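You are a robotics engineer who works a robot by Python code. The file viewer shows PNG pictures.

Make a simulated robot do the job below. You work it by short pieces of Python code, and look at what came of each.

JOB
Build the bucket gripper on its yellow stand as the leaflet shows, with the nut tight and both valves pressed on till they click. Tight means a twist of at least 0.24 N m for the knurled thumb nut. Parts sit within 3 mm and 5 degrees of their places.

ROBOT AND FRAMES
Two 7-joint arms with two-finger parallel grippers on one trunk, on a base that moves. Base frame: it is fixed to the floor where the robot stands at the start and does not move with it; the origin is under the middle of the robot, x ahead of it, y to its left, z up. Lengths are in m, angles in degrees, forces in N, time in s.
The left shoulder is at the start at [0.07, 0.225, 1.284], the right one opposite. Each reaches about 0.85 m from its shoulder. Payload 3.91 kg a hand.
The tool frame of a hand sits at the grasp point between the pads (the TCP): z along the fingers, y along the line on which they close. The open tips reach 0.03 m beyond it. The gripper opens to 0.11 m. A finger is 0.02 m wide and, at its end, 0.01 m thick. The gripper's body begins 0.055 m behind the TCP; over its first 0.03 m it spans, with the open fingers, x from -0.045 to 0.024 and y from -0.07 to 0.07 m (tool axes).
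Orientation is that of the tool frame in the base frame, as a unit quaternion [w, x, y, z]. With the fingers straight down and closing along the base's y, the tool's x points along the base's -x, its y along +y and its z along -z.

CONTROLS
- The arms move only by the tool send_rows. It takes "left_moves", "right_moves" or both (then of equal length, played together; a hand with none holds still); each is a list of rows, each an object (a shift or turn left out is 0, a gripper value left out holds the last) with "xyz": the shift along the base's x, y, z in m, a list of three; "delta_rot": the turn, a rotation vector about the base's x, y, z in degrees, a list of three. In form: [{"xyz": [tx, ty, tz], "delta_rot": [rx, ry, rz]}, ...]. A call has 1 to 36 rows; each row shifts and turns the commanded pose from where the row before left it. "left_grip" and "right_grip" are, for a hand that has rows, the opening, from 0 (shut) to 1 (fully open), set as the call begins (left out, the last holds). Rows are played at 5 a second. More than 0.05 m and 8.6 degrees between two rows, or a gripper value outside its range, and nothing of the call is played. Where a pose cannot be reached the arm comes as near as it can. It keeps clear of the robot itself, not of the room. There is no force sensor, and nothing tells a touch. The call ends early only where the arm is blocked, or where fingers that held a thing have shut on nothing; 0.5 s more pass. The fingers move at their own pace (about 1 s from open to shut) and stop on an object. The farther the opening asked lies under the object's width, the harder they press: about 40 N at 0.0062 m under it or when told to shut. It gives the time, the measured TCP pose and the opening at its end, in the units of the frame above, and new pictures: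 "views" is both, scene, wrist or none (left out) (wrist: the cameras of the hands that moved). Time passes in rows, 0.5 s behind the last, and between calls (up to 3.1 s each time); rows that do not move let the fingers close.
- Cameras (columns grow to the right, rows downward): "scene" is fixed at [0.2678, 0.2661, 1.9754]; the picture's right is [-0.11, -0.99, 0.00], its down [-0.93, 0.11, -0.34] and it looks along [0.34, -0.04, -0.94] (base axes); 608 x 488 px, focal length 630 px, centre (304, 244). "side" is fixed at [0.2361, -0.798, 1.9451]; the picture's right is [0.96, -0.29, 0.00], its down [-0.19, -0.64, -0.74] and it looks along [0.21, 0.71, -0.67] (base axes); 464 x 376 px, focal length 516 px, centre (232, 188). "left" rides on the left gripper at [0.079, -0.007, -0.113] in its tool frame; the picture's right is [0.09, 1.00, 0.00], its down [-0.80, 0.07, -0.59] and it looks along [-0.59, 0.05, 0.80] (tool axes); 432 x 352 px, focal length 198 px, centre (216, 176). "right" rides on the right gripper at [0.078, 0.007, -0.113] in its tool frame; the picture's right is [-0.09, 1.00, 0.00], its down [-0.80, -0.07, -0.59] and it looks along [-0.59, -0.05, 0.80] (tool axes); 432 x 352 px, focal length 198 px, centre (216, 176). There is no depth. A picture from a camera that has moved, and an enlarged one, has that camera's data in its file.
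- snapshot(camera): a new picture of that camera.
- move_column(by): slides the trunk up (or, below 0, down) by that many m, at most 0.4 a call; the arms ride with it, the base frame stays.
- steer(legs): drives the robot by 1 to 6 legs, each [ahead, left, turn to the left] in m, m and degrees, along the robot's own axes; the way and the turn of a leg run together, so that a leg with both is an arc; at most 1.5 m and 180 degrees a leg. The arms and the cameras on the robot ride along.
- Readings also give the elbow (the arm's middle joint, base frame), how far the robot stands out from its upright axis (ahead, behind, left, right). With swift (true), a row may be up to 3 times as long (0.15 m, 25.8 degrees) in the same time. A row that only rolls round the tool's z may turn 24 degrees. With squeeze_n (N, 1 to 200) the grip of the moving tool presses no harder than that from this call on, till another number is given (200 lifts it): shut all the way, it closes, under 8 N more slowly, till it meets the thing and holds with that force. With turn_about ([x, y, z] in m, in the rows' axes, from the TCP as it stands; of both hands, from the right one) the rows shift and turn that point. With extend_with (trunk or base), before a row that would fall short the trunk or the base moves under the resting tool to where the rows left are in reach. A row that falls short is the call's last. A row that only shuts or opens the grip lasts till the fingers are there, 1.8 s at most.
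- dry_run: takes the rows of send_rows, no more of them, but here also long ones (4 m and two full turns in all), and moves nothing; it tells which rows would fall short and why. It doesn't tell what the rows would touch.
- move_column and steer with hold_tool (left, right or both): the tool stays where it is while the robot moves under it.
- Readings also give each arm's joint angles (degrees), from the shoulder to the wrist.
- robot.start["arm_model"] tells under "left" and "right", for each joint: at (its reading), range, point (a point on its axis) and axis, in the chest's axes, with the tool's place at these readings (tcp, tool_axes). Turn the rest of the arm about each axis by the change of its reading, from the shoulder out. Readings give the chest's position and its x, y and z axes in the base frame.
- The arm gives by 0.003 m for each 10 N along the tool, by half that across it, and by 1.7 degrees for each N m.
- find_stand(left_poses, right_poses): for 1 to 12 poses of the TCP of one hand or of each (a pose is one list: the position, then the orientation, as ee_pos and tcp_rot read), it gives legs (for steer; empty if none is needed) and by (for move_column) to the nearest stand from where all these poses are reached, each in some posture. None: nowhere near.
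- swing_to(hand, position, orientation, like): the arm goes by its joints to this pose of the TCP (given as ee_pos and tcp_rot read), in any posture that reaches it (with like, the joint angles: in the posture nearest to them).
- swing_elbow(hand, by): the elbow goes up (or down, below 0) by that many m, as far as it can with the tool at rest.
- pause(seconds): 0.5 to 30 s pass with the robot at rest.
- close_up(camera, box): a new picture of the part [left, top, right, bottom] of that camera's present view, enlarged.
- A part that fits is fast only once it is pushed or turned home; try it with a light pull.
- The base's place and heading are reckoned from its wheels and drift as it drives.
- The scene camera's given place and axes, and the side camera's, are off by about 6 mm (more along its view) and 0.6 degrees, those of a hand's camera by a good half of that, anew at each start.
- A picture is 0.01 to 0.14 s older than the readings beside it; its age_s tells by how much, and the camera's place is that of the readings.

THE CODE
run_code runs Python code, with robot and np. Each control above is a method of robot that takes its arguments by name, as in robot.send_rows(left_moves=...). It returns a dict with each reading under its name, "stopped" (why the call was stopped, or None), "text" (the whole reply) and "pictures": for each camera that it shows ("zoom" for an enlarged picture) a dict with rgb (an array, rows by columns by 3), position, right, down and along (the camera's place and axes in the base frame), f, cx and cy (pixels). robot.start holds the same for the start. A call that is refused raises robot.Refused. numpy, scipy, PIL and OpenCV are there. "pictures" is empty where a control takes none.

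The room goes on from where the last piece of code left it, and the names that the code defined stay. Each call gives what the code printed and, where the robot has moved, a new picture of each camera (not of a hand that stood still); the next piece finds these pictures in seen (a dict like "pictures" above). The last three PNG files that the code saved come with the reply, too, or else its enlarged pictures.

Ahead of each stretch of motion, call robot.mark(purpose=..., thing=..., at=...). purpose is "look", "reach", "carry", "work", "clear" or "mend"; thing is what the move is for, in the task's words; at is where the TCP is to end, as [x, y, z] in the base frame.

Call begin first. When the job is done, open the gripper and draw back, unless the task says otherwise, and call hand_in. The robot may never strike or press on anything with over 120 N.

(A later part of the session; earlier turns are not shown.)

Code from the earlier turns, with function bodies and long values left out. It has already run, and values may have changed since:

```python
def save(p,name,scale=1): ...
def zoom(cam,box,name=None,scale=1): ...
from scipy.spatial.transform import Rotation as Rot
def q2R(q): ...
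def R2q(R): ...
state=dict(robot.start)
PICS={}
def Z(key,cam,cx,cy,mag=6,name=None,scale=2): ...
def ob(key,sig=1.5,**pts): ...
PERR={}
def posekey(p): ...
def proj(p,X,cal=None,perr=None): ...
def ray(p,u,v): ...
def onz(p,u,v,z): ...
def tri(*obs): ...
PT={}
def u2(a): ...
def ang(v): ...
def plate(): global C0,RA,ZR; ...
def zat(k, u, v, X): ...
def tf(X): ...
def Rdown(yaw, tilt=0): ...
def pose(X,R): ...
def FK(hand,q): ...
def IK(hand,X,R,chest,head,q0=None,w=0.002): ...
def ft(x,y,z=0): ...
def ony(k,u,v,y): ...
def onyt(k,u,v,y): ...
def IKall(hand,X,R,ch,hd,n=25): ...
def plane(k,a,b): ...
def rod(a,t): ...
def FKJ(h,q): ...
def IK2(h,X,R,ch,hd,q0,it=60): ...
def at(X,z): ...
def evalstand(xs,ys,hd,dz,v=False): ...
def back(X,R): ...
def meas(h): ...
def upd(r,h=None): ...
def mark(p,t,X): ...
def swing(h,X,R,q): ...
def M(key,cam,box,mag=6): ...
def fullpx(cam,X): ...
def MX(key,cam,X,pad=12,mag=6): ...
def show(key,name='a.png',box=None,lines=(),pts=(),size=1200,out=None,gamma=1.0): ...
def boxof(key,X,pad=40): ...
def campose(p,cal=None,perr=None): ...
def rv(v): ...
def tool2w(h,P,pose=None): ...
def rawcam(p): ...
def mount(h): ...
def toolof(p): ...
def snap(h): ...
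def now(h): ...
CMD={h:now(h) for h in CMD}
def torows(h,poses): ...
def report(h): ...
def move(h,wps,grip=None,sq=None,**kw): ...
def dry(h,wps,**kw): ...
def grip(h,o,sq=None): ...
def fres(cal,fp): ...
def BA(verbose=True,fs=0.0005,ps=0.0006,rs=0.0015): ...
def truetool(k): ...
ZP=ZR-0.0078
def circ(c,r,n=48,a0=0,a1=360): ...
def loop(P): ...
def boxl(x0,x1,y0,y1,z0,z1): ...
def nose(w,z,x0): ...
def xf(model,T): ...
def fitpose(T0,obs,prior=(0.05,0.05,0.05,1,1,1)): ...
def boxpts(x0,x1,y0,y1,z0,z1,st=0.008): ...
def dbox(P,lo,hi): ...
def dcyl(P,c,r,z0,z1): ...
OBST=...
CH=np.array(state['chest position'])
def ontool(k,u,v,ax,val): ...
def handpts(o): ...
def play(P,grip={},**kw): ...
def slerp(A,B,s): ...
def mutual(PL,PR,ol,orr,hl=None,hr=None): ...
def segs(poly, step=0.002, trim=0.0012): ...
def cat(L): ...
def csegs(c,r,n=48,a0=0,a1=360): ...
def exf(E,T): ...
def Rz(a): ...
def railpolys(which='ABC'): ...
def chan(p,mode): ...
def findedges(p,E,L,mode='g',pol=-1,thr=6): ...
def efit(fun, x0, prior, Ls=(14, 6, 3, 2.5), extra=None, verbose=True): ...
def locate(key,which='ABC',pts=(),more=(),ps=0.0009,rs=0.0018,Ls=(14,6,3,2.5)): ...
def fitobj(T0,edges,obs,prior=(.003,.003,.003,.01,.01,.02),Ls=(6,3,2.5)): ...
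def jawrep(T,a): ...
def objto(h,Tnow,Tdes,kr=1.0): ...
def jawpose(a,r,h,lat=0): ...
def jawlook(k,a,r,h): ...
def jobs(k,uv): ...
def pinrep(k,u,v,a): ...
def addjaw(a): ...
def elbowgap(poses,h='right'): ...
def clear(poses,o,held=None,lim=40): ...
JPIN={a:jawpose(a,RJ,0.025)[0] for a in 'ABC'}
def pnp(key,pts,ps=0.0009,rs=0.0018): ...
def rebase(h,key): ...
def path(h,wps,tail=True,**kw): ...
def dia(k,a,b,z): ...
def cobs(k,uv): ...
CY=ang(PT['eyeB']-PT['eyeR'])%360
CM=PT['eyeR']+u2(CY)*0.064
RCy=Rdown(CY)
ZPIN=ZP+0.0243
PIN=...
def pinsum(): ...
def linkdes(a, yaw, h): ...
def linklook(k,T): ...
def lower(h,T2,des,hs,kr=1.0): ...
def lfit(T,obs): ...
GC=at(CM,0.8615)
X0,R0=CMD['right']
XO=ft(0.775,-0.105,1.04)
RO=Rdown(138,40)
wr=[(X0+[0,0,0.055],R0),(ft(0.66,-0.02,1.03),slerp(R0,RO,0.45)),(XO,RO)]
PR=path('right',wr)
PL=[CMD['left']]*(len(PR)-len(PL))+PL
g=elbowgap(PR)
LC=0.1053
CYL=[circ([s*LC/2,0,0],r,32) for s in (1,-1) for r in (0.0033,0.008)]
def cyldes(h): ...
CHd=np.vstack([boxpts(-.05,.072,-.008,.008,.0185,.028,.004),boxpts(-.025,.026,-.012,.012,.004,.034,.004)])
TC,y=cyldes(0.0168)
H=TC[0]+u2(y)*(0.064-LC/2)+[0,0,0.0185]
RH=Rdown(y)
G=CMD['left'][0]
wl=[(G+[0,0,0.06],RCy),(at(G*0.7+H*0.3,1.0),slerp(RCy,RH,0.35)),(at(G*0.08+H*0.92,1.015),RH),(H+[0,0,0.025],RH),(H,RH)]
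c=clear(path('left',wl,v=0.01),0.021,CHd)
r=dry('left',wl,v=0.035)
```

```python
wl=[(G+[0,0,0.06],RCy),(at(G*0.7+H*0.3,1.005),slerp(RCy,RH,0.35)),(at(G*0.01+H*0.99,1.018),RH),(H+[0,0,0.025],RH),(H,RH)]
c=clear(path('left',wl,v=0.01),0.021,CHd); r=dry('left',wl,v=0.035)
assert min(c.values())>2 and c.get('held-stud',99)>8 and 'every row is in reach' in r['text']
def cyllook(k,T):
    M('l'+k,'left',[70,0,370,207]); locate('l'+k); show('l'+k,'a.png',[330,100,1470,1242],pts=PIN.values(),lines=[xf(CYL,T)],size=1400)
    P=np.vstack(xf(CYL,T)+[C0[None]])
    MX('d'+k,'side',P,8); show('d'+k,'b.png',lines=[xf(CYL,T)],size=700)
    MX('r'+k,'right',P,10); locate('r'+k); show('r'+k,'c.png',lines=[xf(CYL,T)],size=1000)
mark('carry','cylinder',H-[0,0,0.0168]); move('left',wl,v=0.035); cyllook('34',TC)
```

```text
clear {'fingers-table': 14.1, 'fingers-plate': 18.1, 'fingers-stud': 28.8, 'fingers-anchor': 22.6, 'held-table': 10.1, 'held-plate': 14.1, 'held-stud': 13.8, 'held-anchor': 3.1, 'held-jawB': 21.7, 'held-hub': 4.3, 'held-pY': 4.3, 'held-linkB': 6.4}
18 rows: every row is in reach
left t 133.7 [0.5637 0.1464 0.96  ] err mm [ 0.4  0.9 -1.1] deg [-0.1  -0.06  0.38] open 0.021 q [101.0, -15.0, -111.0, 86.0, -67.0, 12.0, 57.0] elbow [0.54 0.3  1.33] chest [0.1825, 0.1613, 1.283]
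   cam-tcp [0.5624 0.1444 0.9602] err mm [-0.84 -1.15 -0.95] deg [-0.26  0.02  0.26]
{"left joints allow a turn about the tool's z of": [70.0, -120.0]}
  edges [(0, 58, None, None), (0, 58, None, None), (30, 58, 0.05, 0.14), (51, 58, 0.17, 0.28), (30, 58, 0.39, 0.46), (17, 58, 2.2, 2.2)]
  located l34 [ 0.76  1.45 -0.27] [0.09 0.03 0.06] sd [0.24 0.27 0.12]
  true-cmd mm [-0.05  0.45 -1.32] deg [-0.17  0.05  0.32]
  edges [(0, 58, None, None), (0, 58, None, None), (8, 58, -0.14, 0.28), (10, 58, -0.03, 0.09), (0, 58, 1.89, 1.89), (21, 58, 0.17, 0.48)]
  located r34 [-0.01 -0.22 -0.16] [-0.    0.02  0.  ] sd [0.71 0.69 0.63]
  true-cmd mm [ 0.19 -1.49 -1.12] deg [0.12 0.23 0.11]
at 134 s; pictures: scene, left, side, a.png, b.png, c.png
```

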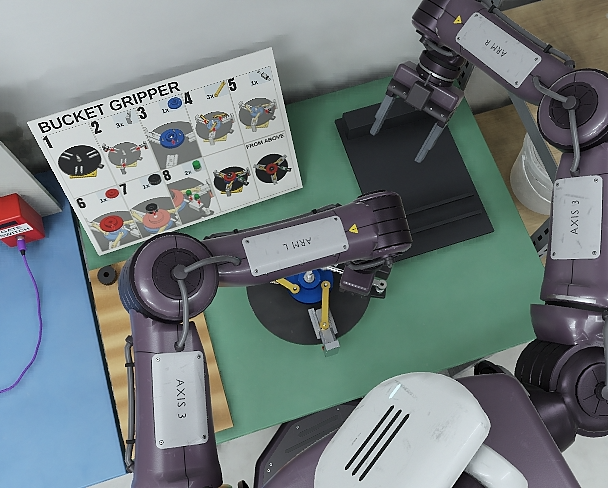

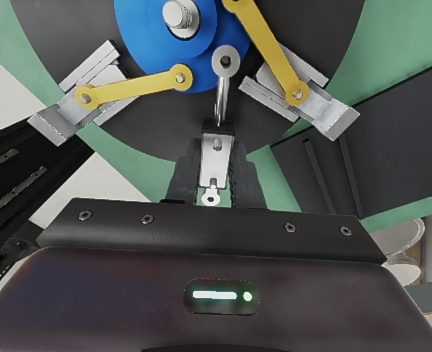

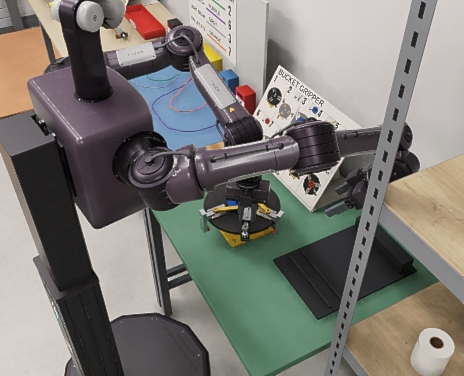

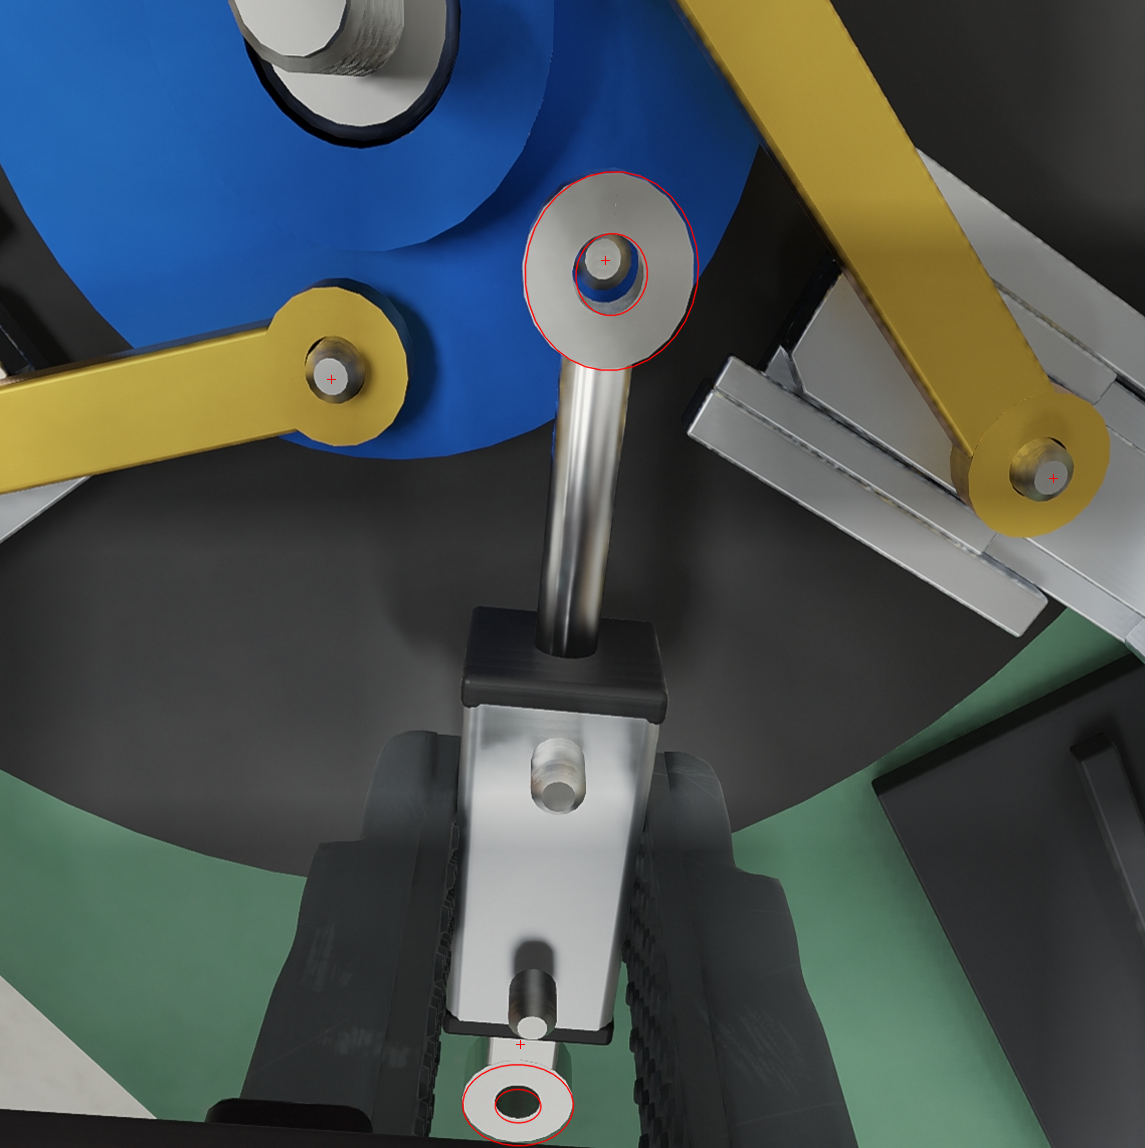

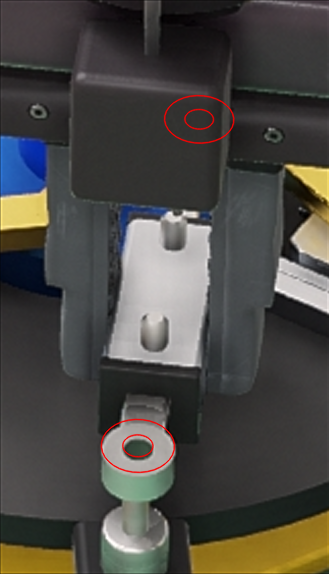

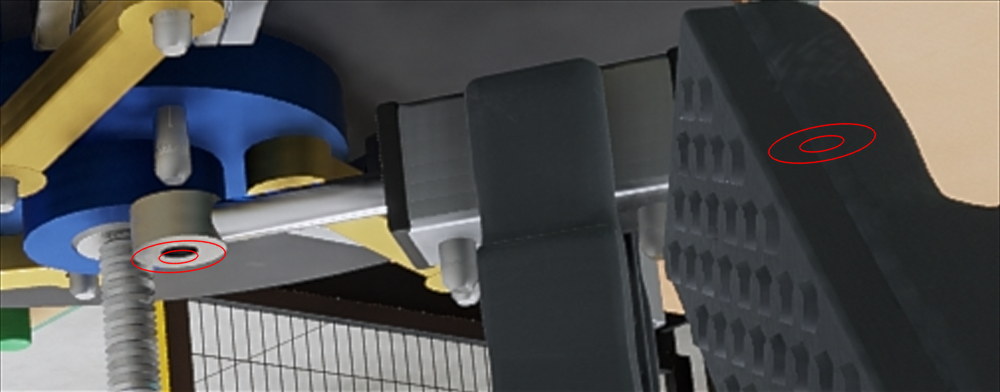

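```python
locate('l34',pts=[('l34_',PIN['pC'],(330.5,378)),('l34_',PIN['pY'],(603,258)),('l34_',PIN['JB'],(1051,477))])
T2=fitpose(TC,[(k,(s*LC*500,0,0),uv) for k,s,uv in [('l34_',-1,(608,272.5)),('l34_',1,(517.5,1101.5)),('d34_',1,(138,448)),('r34_',-1,(178,251))]],(.003,.003,.0015,.003,.005,.03))
print('off mm',(TC[1].T@(T2[0]-TC[0])*1000).round(2),'deg',np.degrees(Rot.from_matrix(TC[1].T@T2[1]).as_rotvec()).round(2))
def cd(h):
    T,y=cyldes(h); return (T[0]-u2(y)*0.0001,T[1])
mark('carry','cylinder',H-[0,0,0.0168])
lower('left',T2,cd,(0.0145,0.0131,0.0115,0.0095,0.0065,0.0035,0.001,-0.0007))
TC,y=cyldes(0); cyllook('35',TC)
```

```text
edges [(0, 58, None, None), (0, 58, None, None), (30, 58, -0.1, 0.25), (46, 58, 0.4, 0.68), (28, 58, 0.05, 0.2), (17, 58, 1.54, 1.54)]
  located l34 [0.96 1.09 0.09] [ 0.18  0.04 -0.  ] sd [0.2  0.23 0.12]
  true-cmd mm [ 0.05  0.29 -1.07] deg [-0.08  0.06  0.26]
res [ 0. -0.  0. -0. -0.  0.  0.  1.]
off mm [ 0.02 -0.04 -0.9 ] deg [-0.05 -0.1   0.03]
left t 135.6 [0.5644 0.1453 0.9501] err mm [ 1.1 -0.3  5.6] deg [-0.6   0.29  0.51] open 0.021 q [99.0, -15.0, -112.0, 84.0, -66.0, 11.0, 56.0] elbow [0.53 0.3  1.32] chest [0.1791, 0.1637, 1.2842]
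   cam-tcp [0.5643 0.1441 0.9503] err mm [ 1.   -1.43  5.82] deg [-0.68  0.29  0.56]
{"left joints allow a turn about the tool's z of": [60.0, -120.0]}
  edges [(0, 58, None, None), (0, 58, None, None), (30, 58, 0.05, 0.15), (47, 58, 0.19, 0.26), (29, 58, 0.12, 0.15), (17, 58, 0.33, 0.38)]
  located l35 [-0.07  1.16 -0.24] [ 0.05  0.01 -0.02] sd [0.23 0.25 0.11]
  true-cmd mm [ 0.87 -0.16  5.52] deg [-0.63  0.3   0.53]
  edges [(0, 58, None, None), (0, 58, None, None), (37, 58, 0.64, 0.64), (19, 58, -0.01, 0.15), (2, 58, -0.11, 0.97), (21, 58, -0.07, 0.23)]
  located r35 [-0.25 -0.14  0.74] [0.03 0.04 0.04] sd [0.65 0.65 0.6 ]
  true-cmd mm [-1.66 -0.25 -1.84] deg [0.14 0.31 0.14]
at 136 s; pictures: scene, left, side, a.png, b.png, c.png
```

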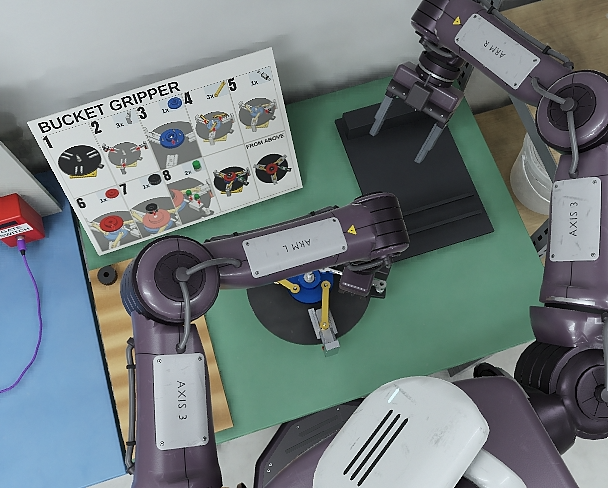

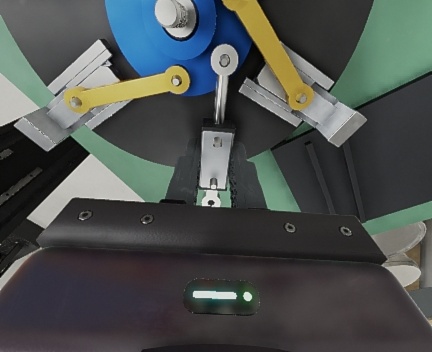

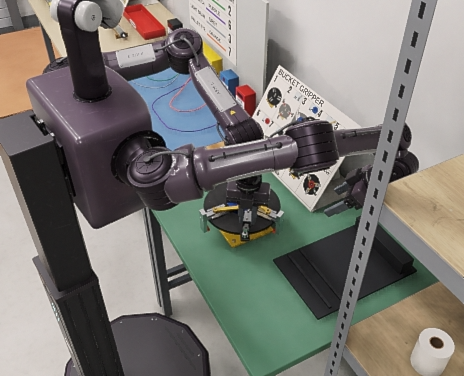

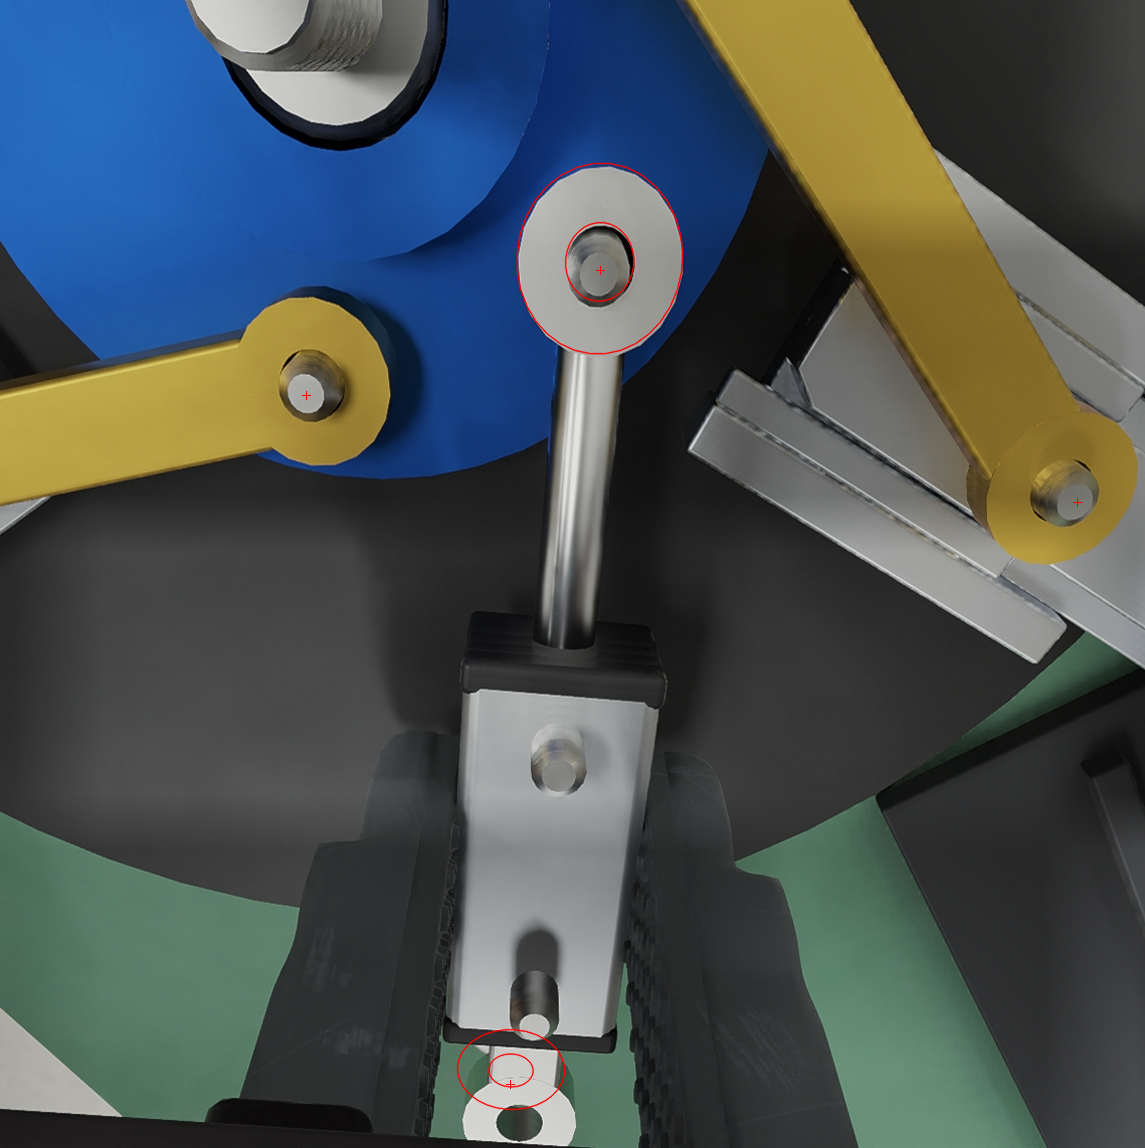

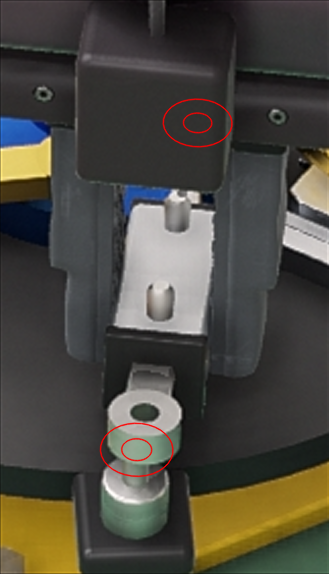

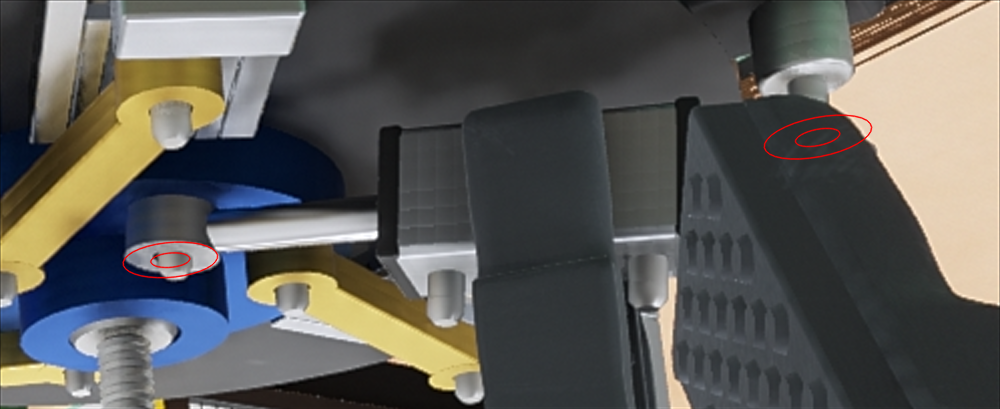

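```python
PORT=[np.array([(PT[n]-(PT['eyeR']+PT['eyeB'])/2)@u2(CY),0,PT[n][2]-(PT['eyeR'][2]+PT['eyeB'][2])/2])*1000 for n in ('port1','port2')]; print(PORT)
ER=(-LC*500,0,0);EB=(LC*500,0,0)
T3=fitpose(TC,[('l35_',ER,(601,262)),('l35_',EB,(519.5,1122.5)),('d35_',EB,(144.5,412)),('r35_',ER,(171,258)),('l35_',PORT[0],(557,774)),('l35_',PORT[1],(534,1025)),('d35_',PORT[0],(177,196)),('d35_',PORT[1],(161,287)),('r35_',PORT[0],(446,323)),('r35_',PORT[1],(646,309))],(.003,.003,.01,.005,.2,.03))
print('off mm',(TC[1].T@(T3[0]-TC[0])*1000).round(2),'deg',np.degrees(Rot.from_matrix(TC[1].T@T3[1]).as_rotvec()).round(2))
for n,P,pin in (('rod top',ER,'pY'),('rod bot',(ER[0],0,-9),'pY'),('rear top',EB,'an'),('rear bot',(EB[0],0,-9),'an')): print(n,(TC[1].T@(T3[0]+T3[1]@np.array(P)/1000-PIN[pin])*1000).round(2))
MX('s35','scene',PIN['an'],14); show('s35','a.png',lines=[xf(CYL,T3)],pts=[PIN['an']],size=800)
MX('d35b','side',PIN['an'],10); show('d35b','b.png',lines=[xf(CYL,T3),[circ(PIN['an'],.0019),circ(at(PIN['an'],ZP+.012),.003),circ(at(PIN['an'],ZP+.012),.008)]],size=900)
```

```text
[array([-5.6243,  0.    , 14.9107]), array([26.4069,  0.    , 14.9095])]
res [-4. -2. -7. -4. -5.  2. -1.  6.  7.  3.  4.  1.  3.  1.  1. -0. -1. -0.  3. -3.]
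off mm [-0.45  0.05  5.65] deg [-4.98 -5.56  0.19]
rod top [-0.46 -0.35 -2.73]
rod bot [  0.41  -1.13 -11.66]
rear top [-0.44  0.44  7.43]
rear bot [ 0.43 -0.34 -1.49]
at 136 s; pictures: a.png, b.png
```

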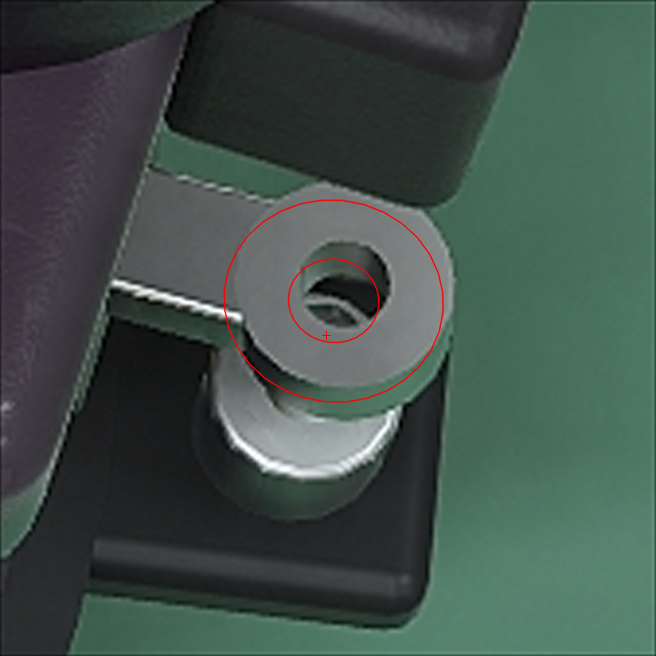

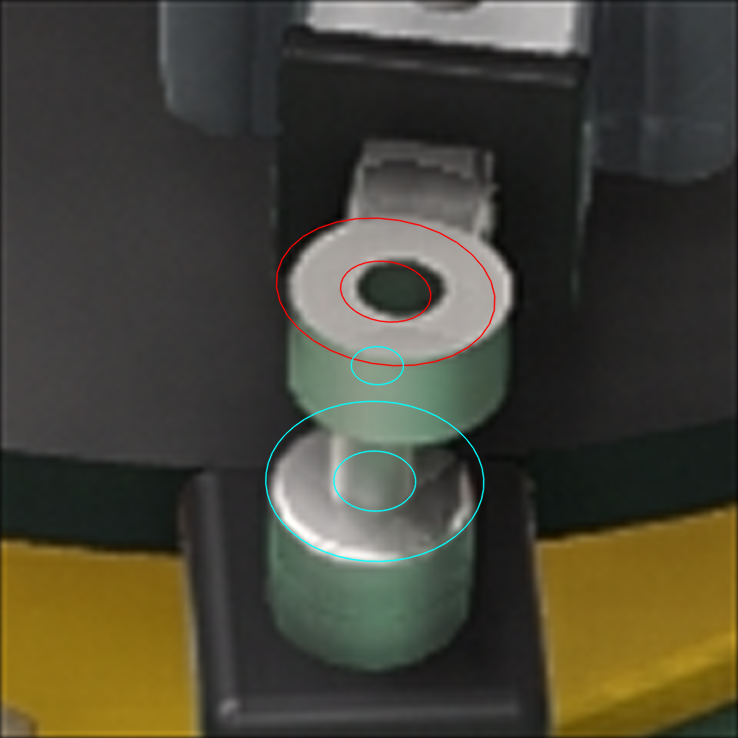

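```python
o35=[('l35_',ER,(601,262)),('l35_',EB,(519.5,1122.5)),('d35_',EB,(144.5,412)),('r35_',ER,(171,258)),('l35_',PORT[0],(557,774)),('l35_',PORT[1],(534,1025)),('d35_',PORT[0],(177,196)),('d35_',PORT[1],(161,287)),('r35_',PORT[0],(446,323)),('r35_',PORT[1],(646,309)),('s35',EB,np.array((347,282))/PICS['s35_']['scale'])]
T3=fitpose(TC,o35,(.003,.003,.01,.2,.2,.2))
def cylrep(T3):
    print('off mm',(TC[1].T@(T3[0]-TC[0])*1000).round(2),'deg',np.degrees(Rot.from_matrix(TC[1].T@T3[1]).as_rotvec()).round(2))
    for n,P,pin in (('rod top',ER,'pY'),('rod bot',(ER[0],0,-9),'pY'),('rear top',EB,'an'),('rear bot',(EB[0],0,-9),'an')): print(n,(TC[1].T@(T3[0]+T3[1]@np.array(P)/1000-PIN[pin])*1000).round(2))
cylrep(T3)
Xt,Rt=truetool('l35'); IH=(Rt.T@(T3[0]-Xt),Rt.T@T3[1]); print(IH[0]*1000,np.degrees(Rot.from_matrix(Rdown(0)@IH[1]).as_rotvec()))
Xt4,Rt4=truetool('l34'); print(Rt4.T@(T2[0]-Xt4)*1000,np.degrees(Rot.from_matrix(Rdown(0)@Rt4.T@T2[1]).as_rotvec()))
print('err in cyl frame',TC[1].T@(Xt-CMD['left'][0])*1000,TC[1].T@np.degrees(Rot.from_matrix(Rt@CMD['left'][1].T).as_rotvec()))
show('d35b','b.png',lines=[xf(CYL+[circ([LC/2,0,-.009],.008)],T3),[circ(PIN['an'],.0019)]],size=700)
print(state['robot x, y, heading'])
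```

```text
res [-1. -0.  1. -0.  0.  0. -1. -0.  1.  0. -0.  1. -0.  1. -1. -2. -1. -0.  2. -0. -2.  1.]
off mm [-0.35  0.81  5.48] deg [ 0.57 -6.47  0.82]
rod top [-0.26  0.09 -3.76]
rod bot [  0.75   0.19 -12.7 ]
rear top [-0.43  1.54  8.12]
rear bot [ 0.58  1.64 -0.83]
[11.5752  0.0327 18.5957] [ 0.5024 -5.8746  0.3264]
[11.0808  0.1026 18.308 ] [-0.0324 -0.0006 -0.2228]
err in cyl frame [-0.2334  0.8541  5.5182] [-0.0042 -0.6961  0.5306]
[0.1747, 0.162, 18.8]
at 136 s; pictures: b.png
```

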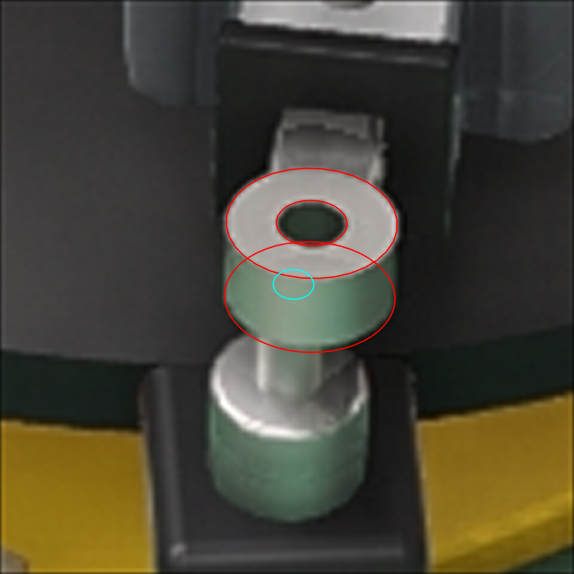

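```python
yc=cyldes(0)[1]
def cylpose(tilt,hb):
    # rear eye's lower opening over the anchor pin, hb above the pin's top; rear end raised by tilt
    R=Rz(yc)@rod([0,1,0],np.radians(-tilt)); return (PIN['an']+[0,0,hb]+u2(yc)*0.0002-R@[LC/2,0,-0.008],R)
def handfor(T): R=T[1]@IH[1].T; return (T[0]-R@IH[0],R)
offp=TC[1]@[-0.0002,0.0006,-0.0005]; offr=rv(np.radians([0,0,0.35]))
def cmdfor(T): X,R=handfor(T); return (X-offp,offr.T@R)
a=CMD['left']; b=(Xt-offp,offr.T@Rt)
P=[((a[0]+b[0])/2,slerp(a[1],b[1],.5)),b,cmdfor(cylpose(5.3,0.001)),cmdfor(cylpose(4.6,0.001)),cmdfor(cylpose(4.5,0.001))]
mark('mend','cylinder',P[-1][0]); play({'left':P})
T4=cylpose(4.5,0.001); cyllook('36',T4)
MX('s36','scene',PIN['an'],14); show('s36','c.png',lines=[xf(CYL,T4)],pts=[PIN['an']],size=700)
```

```text
left t 136.8 [0.564  0.1453 0.9503] err mm [ 1.4 -0.1 -2.5] deg [-0.31  0.06  0.1 ] open 0.021 q [100.0, -16.0, -112.0, 85.0, -67.0, 11.0, 56.0] elbow [0.53 0.29 1.32] chest [0.182, 0.161, 1.2836]
   cam-tcp [0.5625 0.144  0.9515] err mm [-0.16 -1.4  -1.24] deg [-0.42  0.02  0.12]
{"left joints allow a turn about the tool's z of": [50.0, -120.0]}
  edges [(0, 58, None, None), (0, 58, None, None), (26, 58, 0.01, 0.17), (47, 58, 0.24, 0.39), (32, 58, 0.1, 0.15), (14, 58, 1.83, 1.83)]
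  located l36 [ 0.88  1.08 -0.29] [ 0.06 -0.01 -0.05] sd [0.23 0.25 0.11]
  true-cmd mm [ 0.69 -0.18 -1.61] deg [-0.36  0.01  0.07]
  edges [(0, 58, None, None), (0, 58, None, None), (11, 58, 0.04, 0.06), (14, 58, -0.01, 0.11), (3, 58, 0.17, 1.2), (22, 58, 0.02, 0.33)]
  located r36 [-0.23 -0.22  0.13] [-0.    0.01  0.03] sd [0.68 0.68 0.62]
  true-cmd mm [ 0.37 -1.63 -1.19] deg [0.09 0.34 0.07]
at 137 s; pictures: scene, side, a.png, b.png, c.png
```

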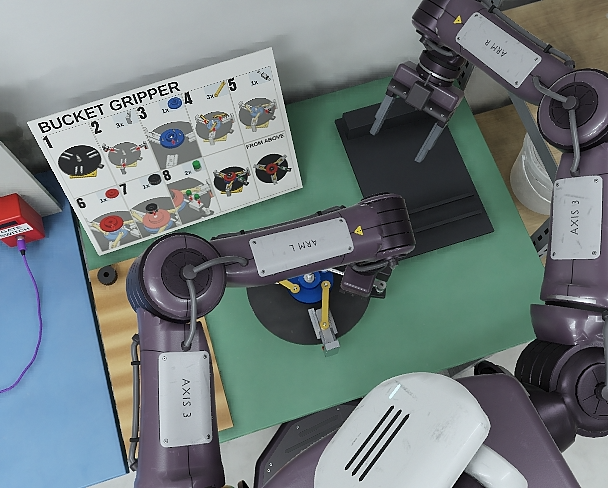

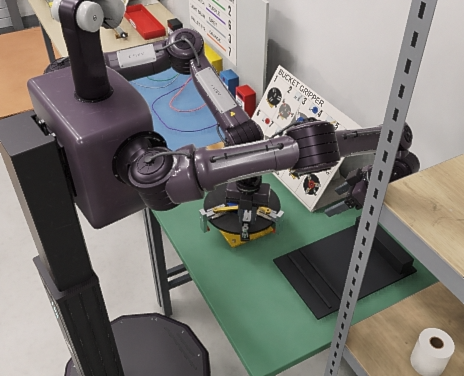

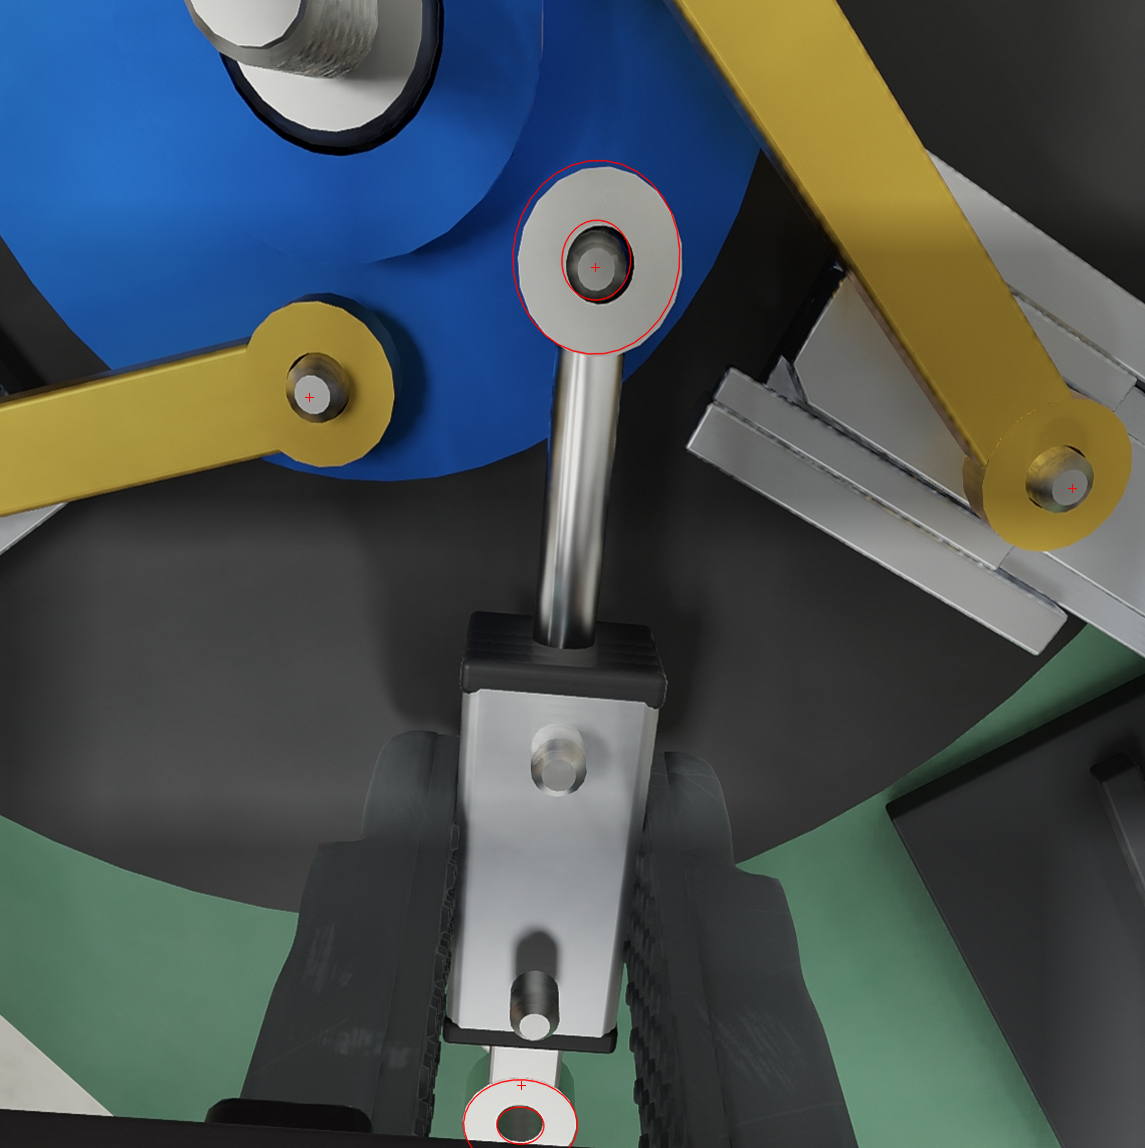

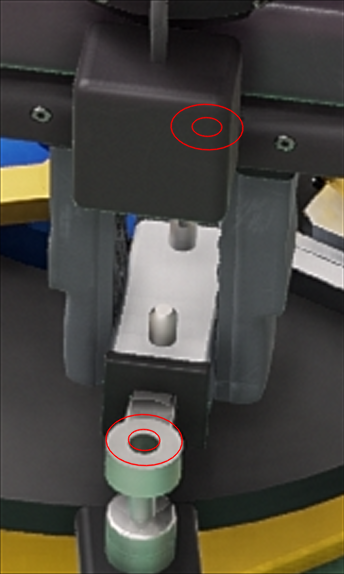

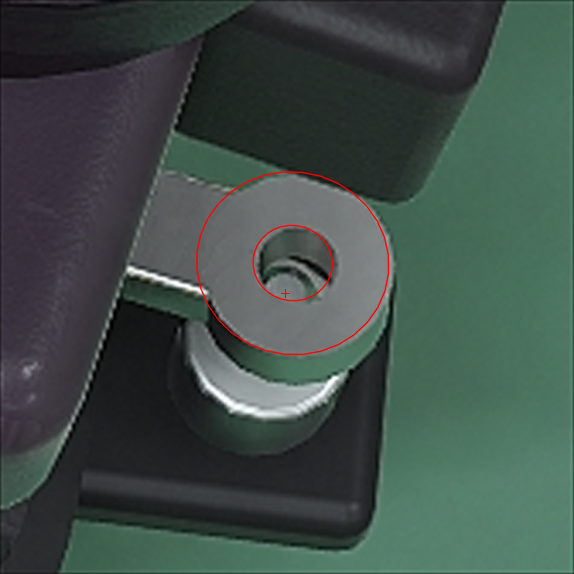

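```python
Xt,Rt=truetool('l36'); T5=(Xt+Rt@IH[0],Rt@IH[1]); cylrep(T5)
offp=Xt-CMD['left'][0]; offr=Rt@CMD['left'][1].T
P=[cmdfor(cylpose(t,h)) for t,h in ((4.3,-0.0006),(3.7,-0.0016),(3.0,-0.003),(2.2,-0.0048),(1.4,-0.007),(0.7,-0.0095),(0.2,-0.012),(0,-0.0135))]
P=[(X-u2(yc)*0.0002,R) for X,R in P]
mark('mend','cylinder',P[-1][0]); play({'left':P})
cyllook('37',TC)
```

```text
off mm [-0.36  0.21  6.96] deg [ 0.14 -4.83 -0.28]
rod top [-0.43  0.47 -0.77]
rod bot [ 0.33  0.49 -9.73]
rear top [-0.29 -0.06  8.09]
rear bot [ 0.47 -0.04 -0.88]
left t 138.8 [0.561  0.1429 0.9409] err mm [-0.9 -1.1 -1.6] deg [-0.08 -0.21 -0.24] open 0.021 q [97.0, -20.0, -112.0, 81.0, -73.0, 6.0, 56.0] elbow [0.53 0.27 1.31] chest [0.182, 0.1622, 1.2865]
   cam-tcp [0.563  0.1423 0.9425] err mm [ 1.15 -1.74 -0.05] deg [-0.09 -0.2  -0.23]
{"left joints allow a turn about the tool's z of": [0.0, -120.0]}
  edges [(0, 58, None, None), (0, 58, None, None), (25, 58, -0.04, 0.13), (39, 58, 0.17, 0.65), (29, 58, 0.2, 0.3), (6, 58, 1.24, 1.52)]
  located l37 [-0.33  1.18 -0.46] [0.07 0.05 0.02] sd [0.22 0.25 0.1 ]
  true-cmd mm [ 0.73 -0.42 -0.56] deg [-0.02 -0.15 -0.21]
  edges [(0, 58, None, None), (0, 58, None, None), (31, 58, 0.47, 0.51), (19, 58, 0.09, 0.19), (12, 58, -0.6, 0.67), (22, 58, -0.14, 0.28)]
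  located r37 [0.22 0.3  0.51] [ 0.01  0.01 -0.01] sd [0.65 0.66 0.61]
  true-cmd mm [-0.23 -1.19 -1.61] deg [0.19 0.36 0.09]
at 139 s; pictures: scene, left, side, a.png, b.png, c.png
```

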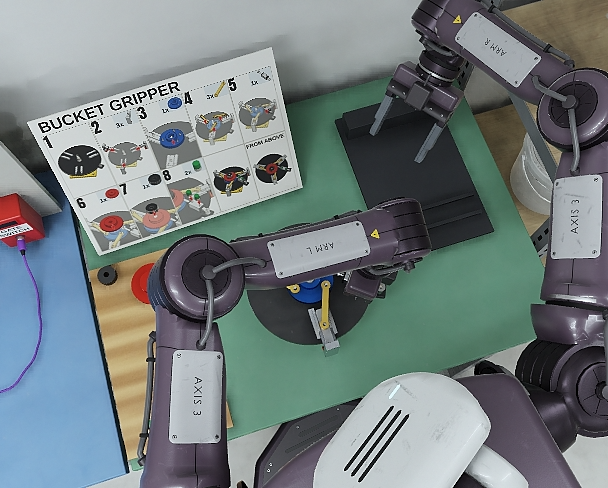

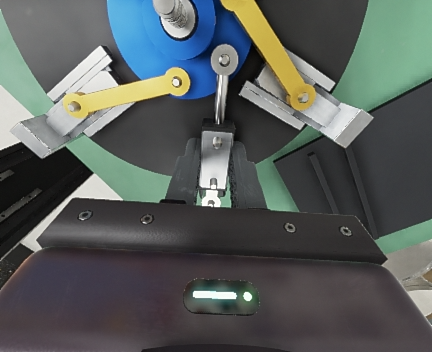

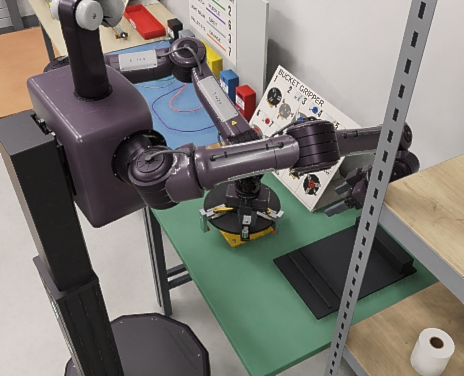

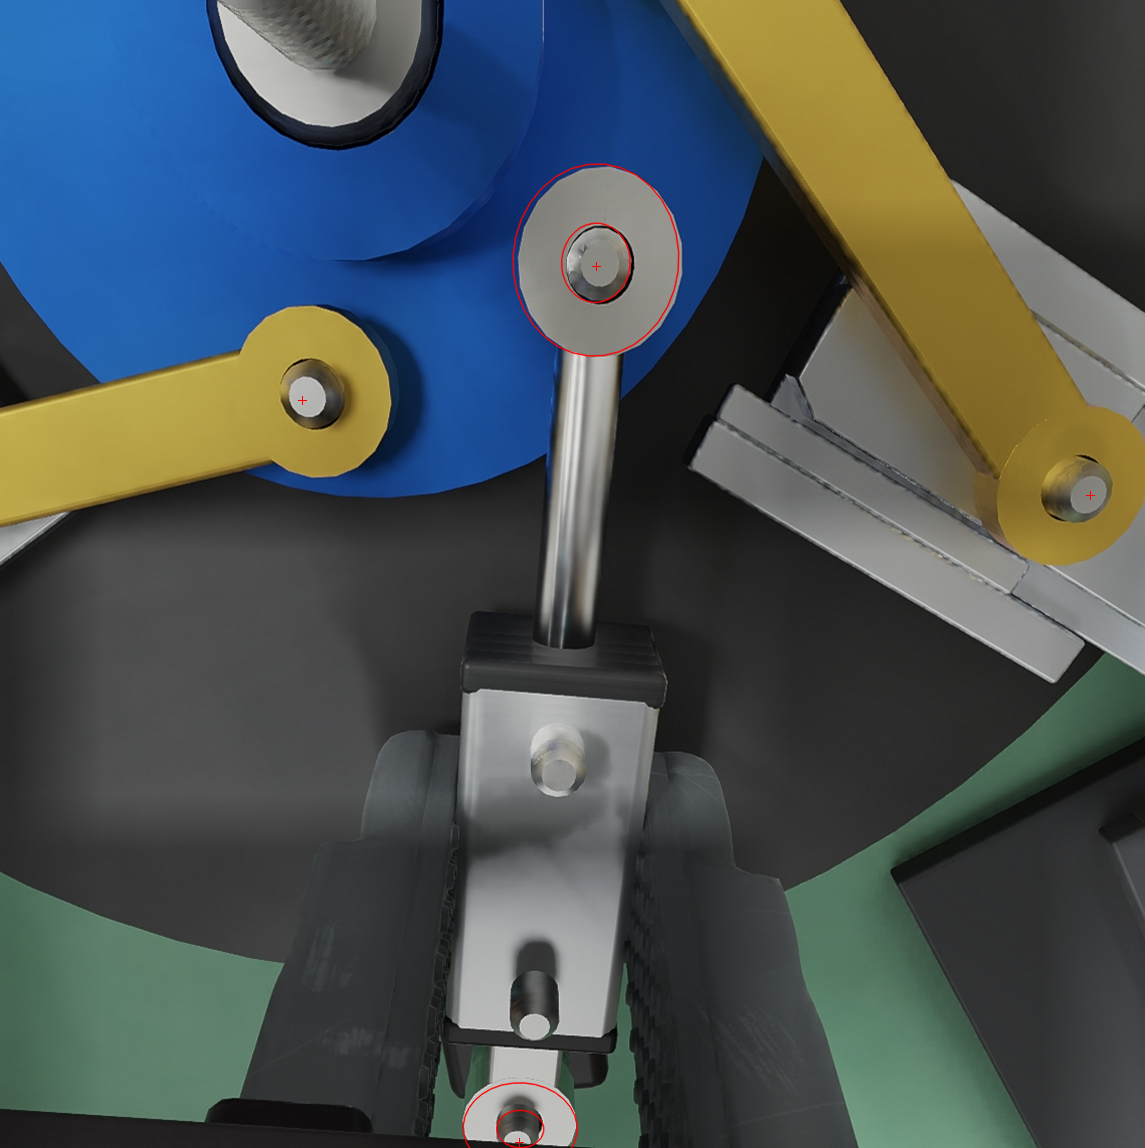

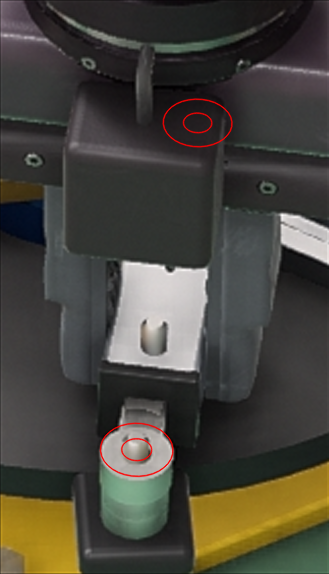

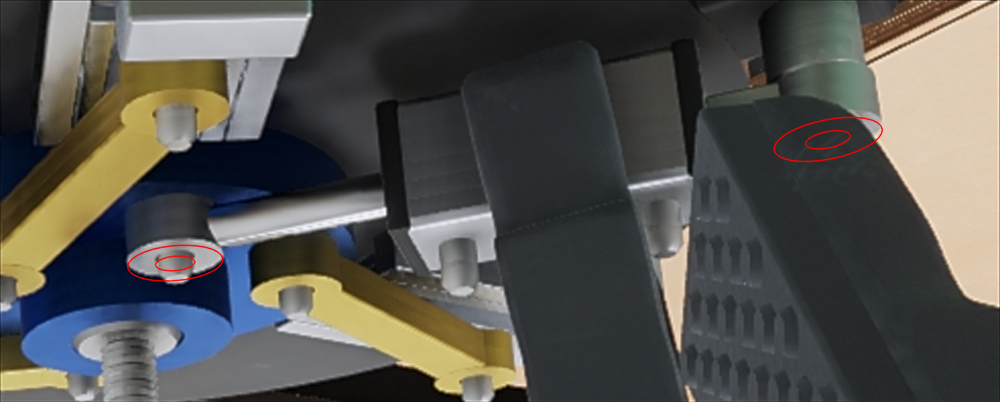

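```python
TCy=(TC[0]-[0,0,0.0006],TC[1])
OBST['cyl']=lambda P:min(dbox((P-TCy[0])@TCy[1],[-.014,-.0115,-.016],[.036,.0115,.006]),dbox((P-TCy[0])@TCy[1],[-.009,-.0035,0],[.03,.0035,.015]),dbox((P-TCy[0])@TCy[1],[-.061,-.008,-.008],[.061,.008,.004]))
X0,R0=CMD['left']; G=PT['red']+[0,0,0.0202]; RG=Rdown(275)
wl=[(X0+[0,0,0.065],slerp(R0,Rdown(246),0.7)),(at(X0*0.65+G*0.35,1.025),Rdown(256)),(at(X0*0.08+G*0.92,0.975),RG),(G+[0,0,0.04],RG),(G,RG)]
c=clear(path('left',wl,v=0.01),0.056); r=dry('left',wl,ramp=3.2)
assert min(c.values())>1 and c.get('fingers-stud',99)>8 and 'every row is in reach' in r['text']
mark('clear','cylinder',X0+[0,0,0.065]); grip('left',0.04)
mark('reach','red cap',G); move('left',wl,grip=0.056,ramp=3.2)
M('l38','left',[120,70,320,205]); show('l38','a.png',pts=[PT['red']],size=900)
MX('s38','scene',list(JPIN.values())+[PT['anchor']],10); show('s38','b.png',pts=PIN.values(),size=1500)
```

```text
clear {'fingers-table': 15.9, 'fingers-plate': 0.9, 'fingers-stud': 32.5, 'fingers-anchor': 30.8, 'fingers-jawB': 32.2, 'fingers-linkB': 29.9, 'fingers-cyl': 15.5}
18 rows: every row is in reach
Traceback (most recent call last):
  File "code79", line 7, in <module>
    assert min(c.values())>1 and c.get('fingers-stud',99)>8 and 'every row is in reach' in r['text']
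           ^^^^^^^^^^^^^^^^^^^^^^^^^^^^^^^^^^^^^^^^^^^^^^^^^^^^^^^^^^^^^^^^^^^^^^^^^^^^^^^^^^^^^^^^^
AssertionError
at 139 s; pictures: scene, side
```

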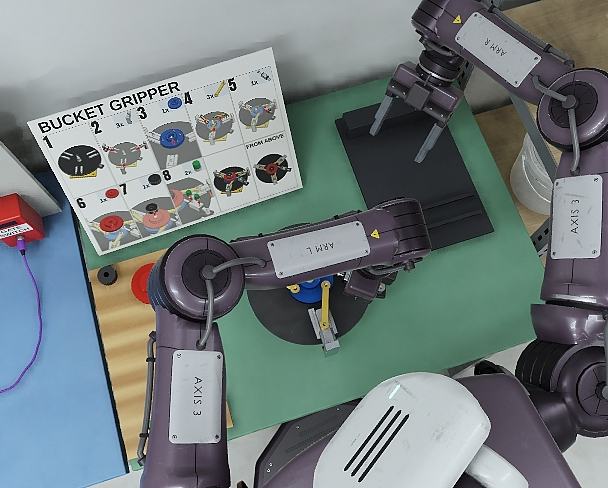

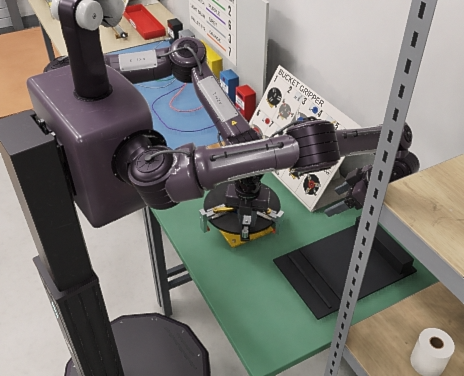

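```python
OBST['plate']=lambda P:min([dcyl(P,C0,.111,.895,ZP)]+[dbox((P-C0)@Rz(RA[a]),[.0498,-.0183,-.008],[.1035,.0183,0]) for a in 'ABC'])
c=clear(path('left',wl,v=0.01),0.056); assert min(c.values())>4
mark('clear','cylinder',X0+[0,0,0.065]); grip('left',0.056)
mark('reach','red cap',G); move('left',wl,ramp=3.2)
M('l38','left',[120,70,320,205]); show('l38','a.png',pts=[PT['red']],size=900)
MX('s38','scene',list(JPIN.values())+[PT['anchor']],10); show('s38','b.png',pts=PIN.values(),size=1500)
```

```text
clear {'fingers-table': 15.9, 'fingers-plate': 9.1, 'fingers-stud': 32.5, 'fingers-anchor': 30.8, 'fingers-jawB': 32.2, 'fingers-linkB': 29.9, 'fingers-cyl': 15.5}
left t 140.2 [0.5609 0.1426 0.9407] err mm [-1.  -1.4 -1.8] deg [ 0.05 -0.01  0.18] open 0.0557 q [96.0, -20.0, -112.0, 81.0, -73.0, 7.0, 56.0] elbow [0.53 0.28 1.31] chest [0.1816, 0.1616, 1.287]
   cam-tcp [0.5629 0.1419 0.9423] err mm [ 1.04 -2.11 -0.21] deg [-0.06 -0.02  0.1 ]
{"left joints allow a turn about the tool's z of": [10.0, -120.0]}
left t 144.1 [0.6272 0.522  0.8646] err mm [ 1.5 -0.4 -1.3] deg [ 0.25 -0.07  0.11] open 0.0557 q [92.0, 27.0, -126.0, 77.0, -56.0, 9.0, 39.0] elbow [0.5  0.52 1.29] chest [0.1833, 0.1641, 1.2845]
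   cam-tcp [0.6253 0.5214 0.8657] err mm [-0.44 -1.07 -0.11] deg [0.25 0.04 0.16]
{"left joints allow a turn about the tool's z of": [220.0, -150.0]}
at 144 s; pictures: scene, left, side, a.png, b.png
```

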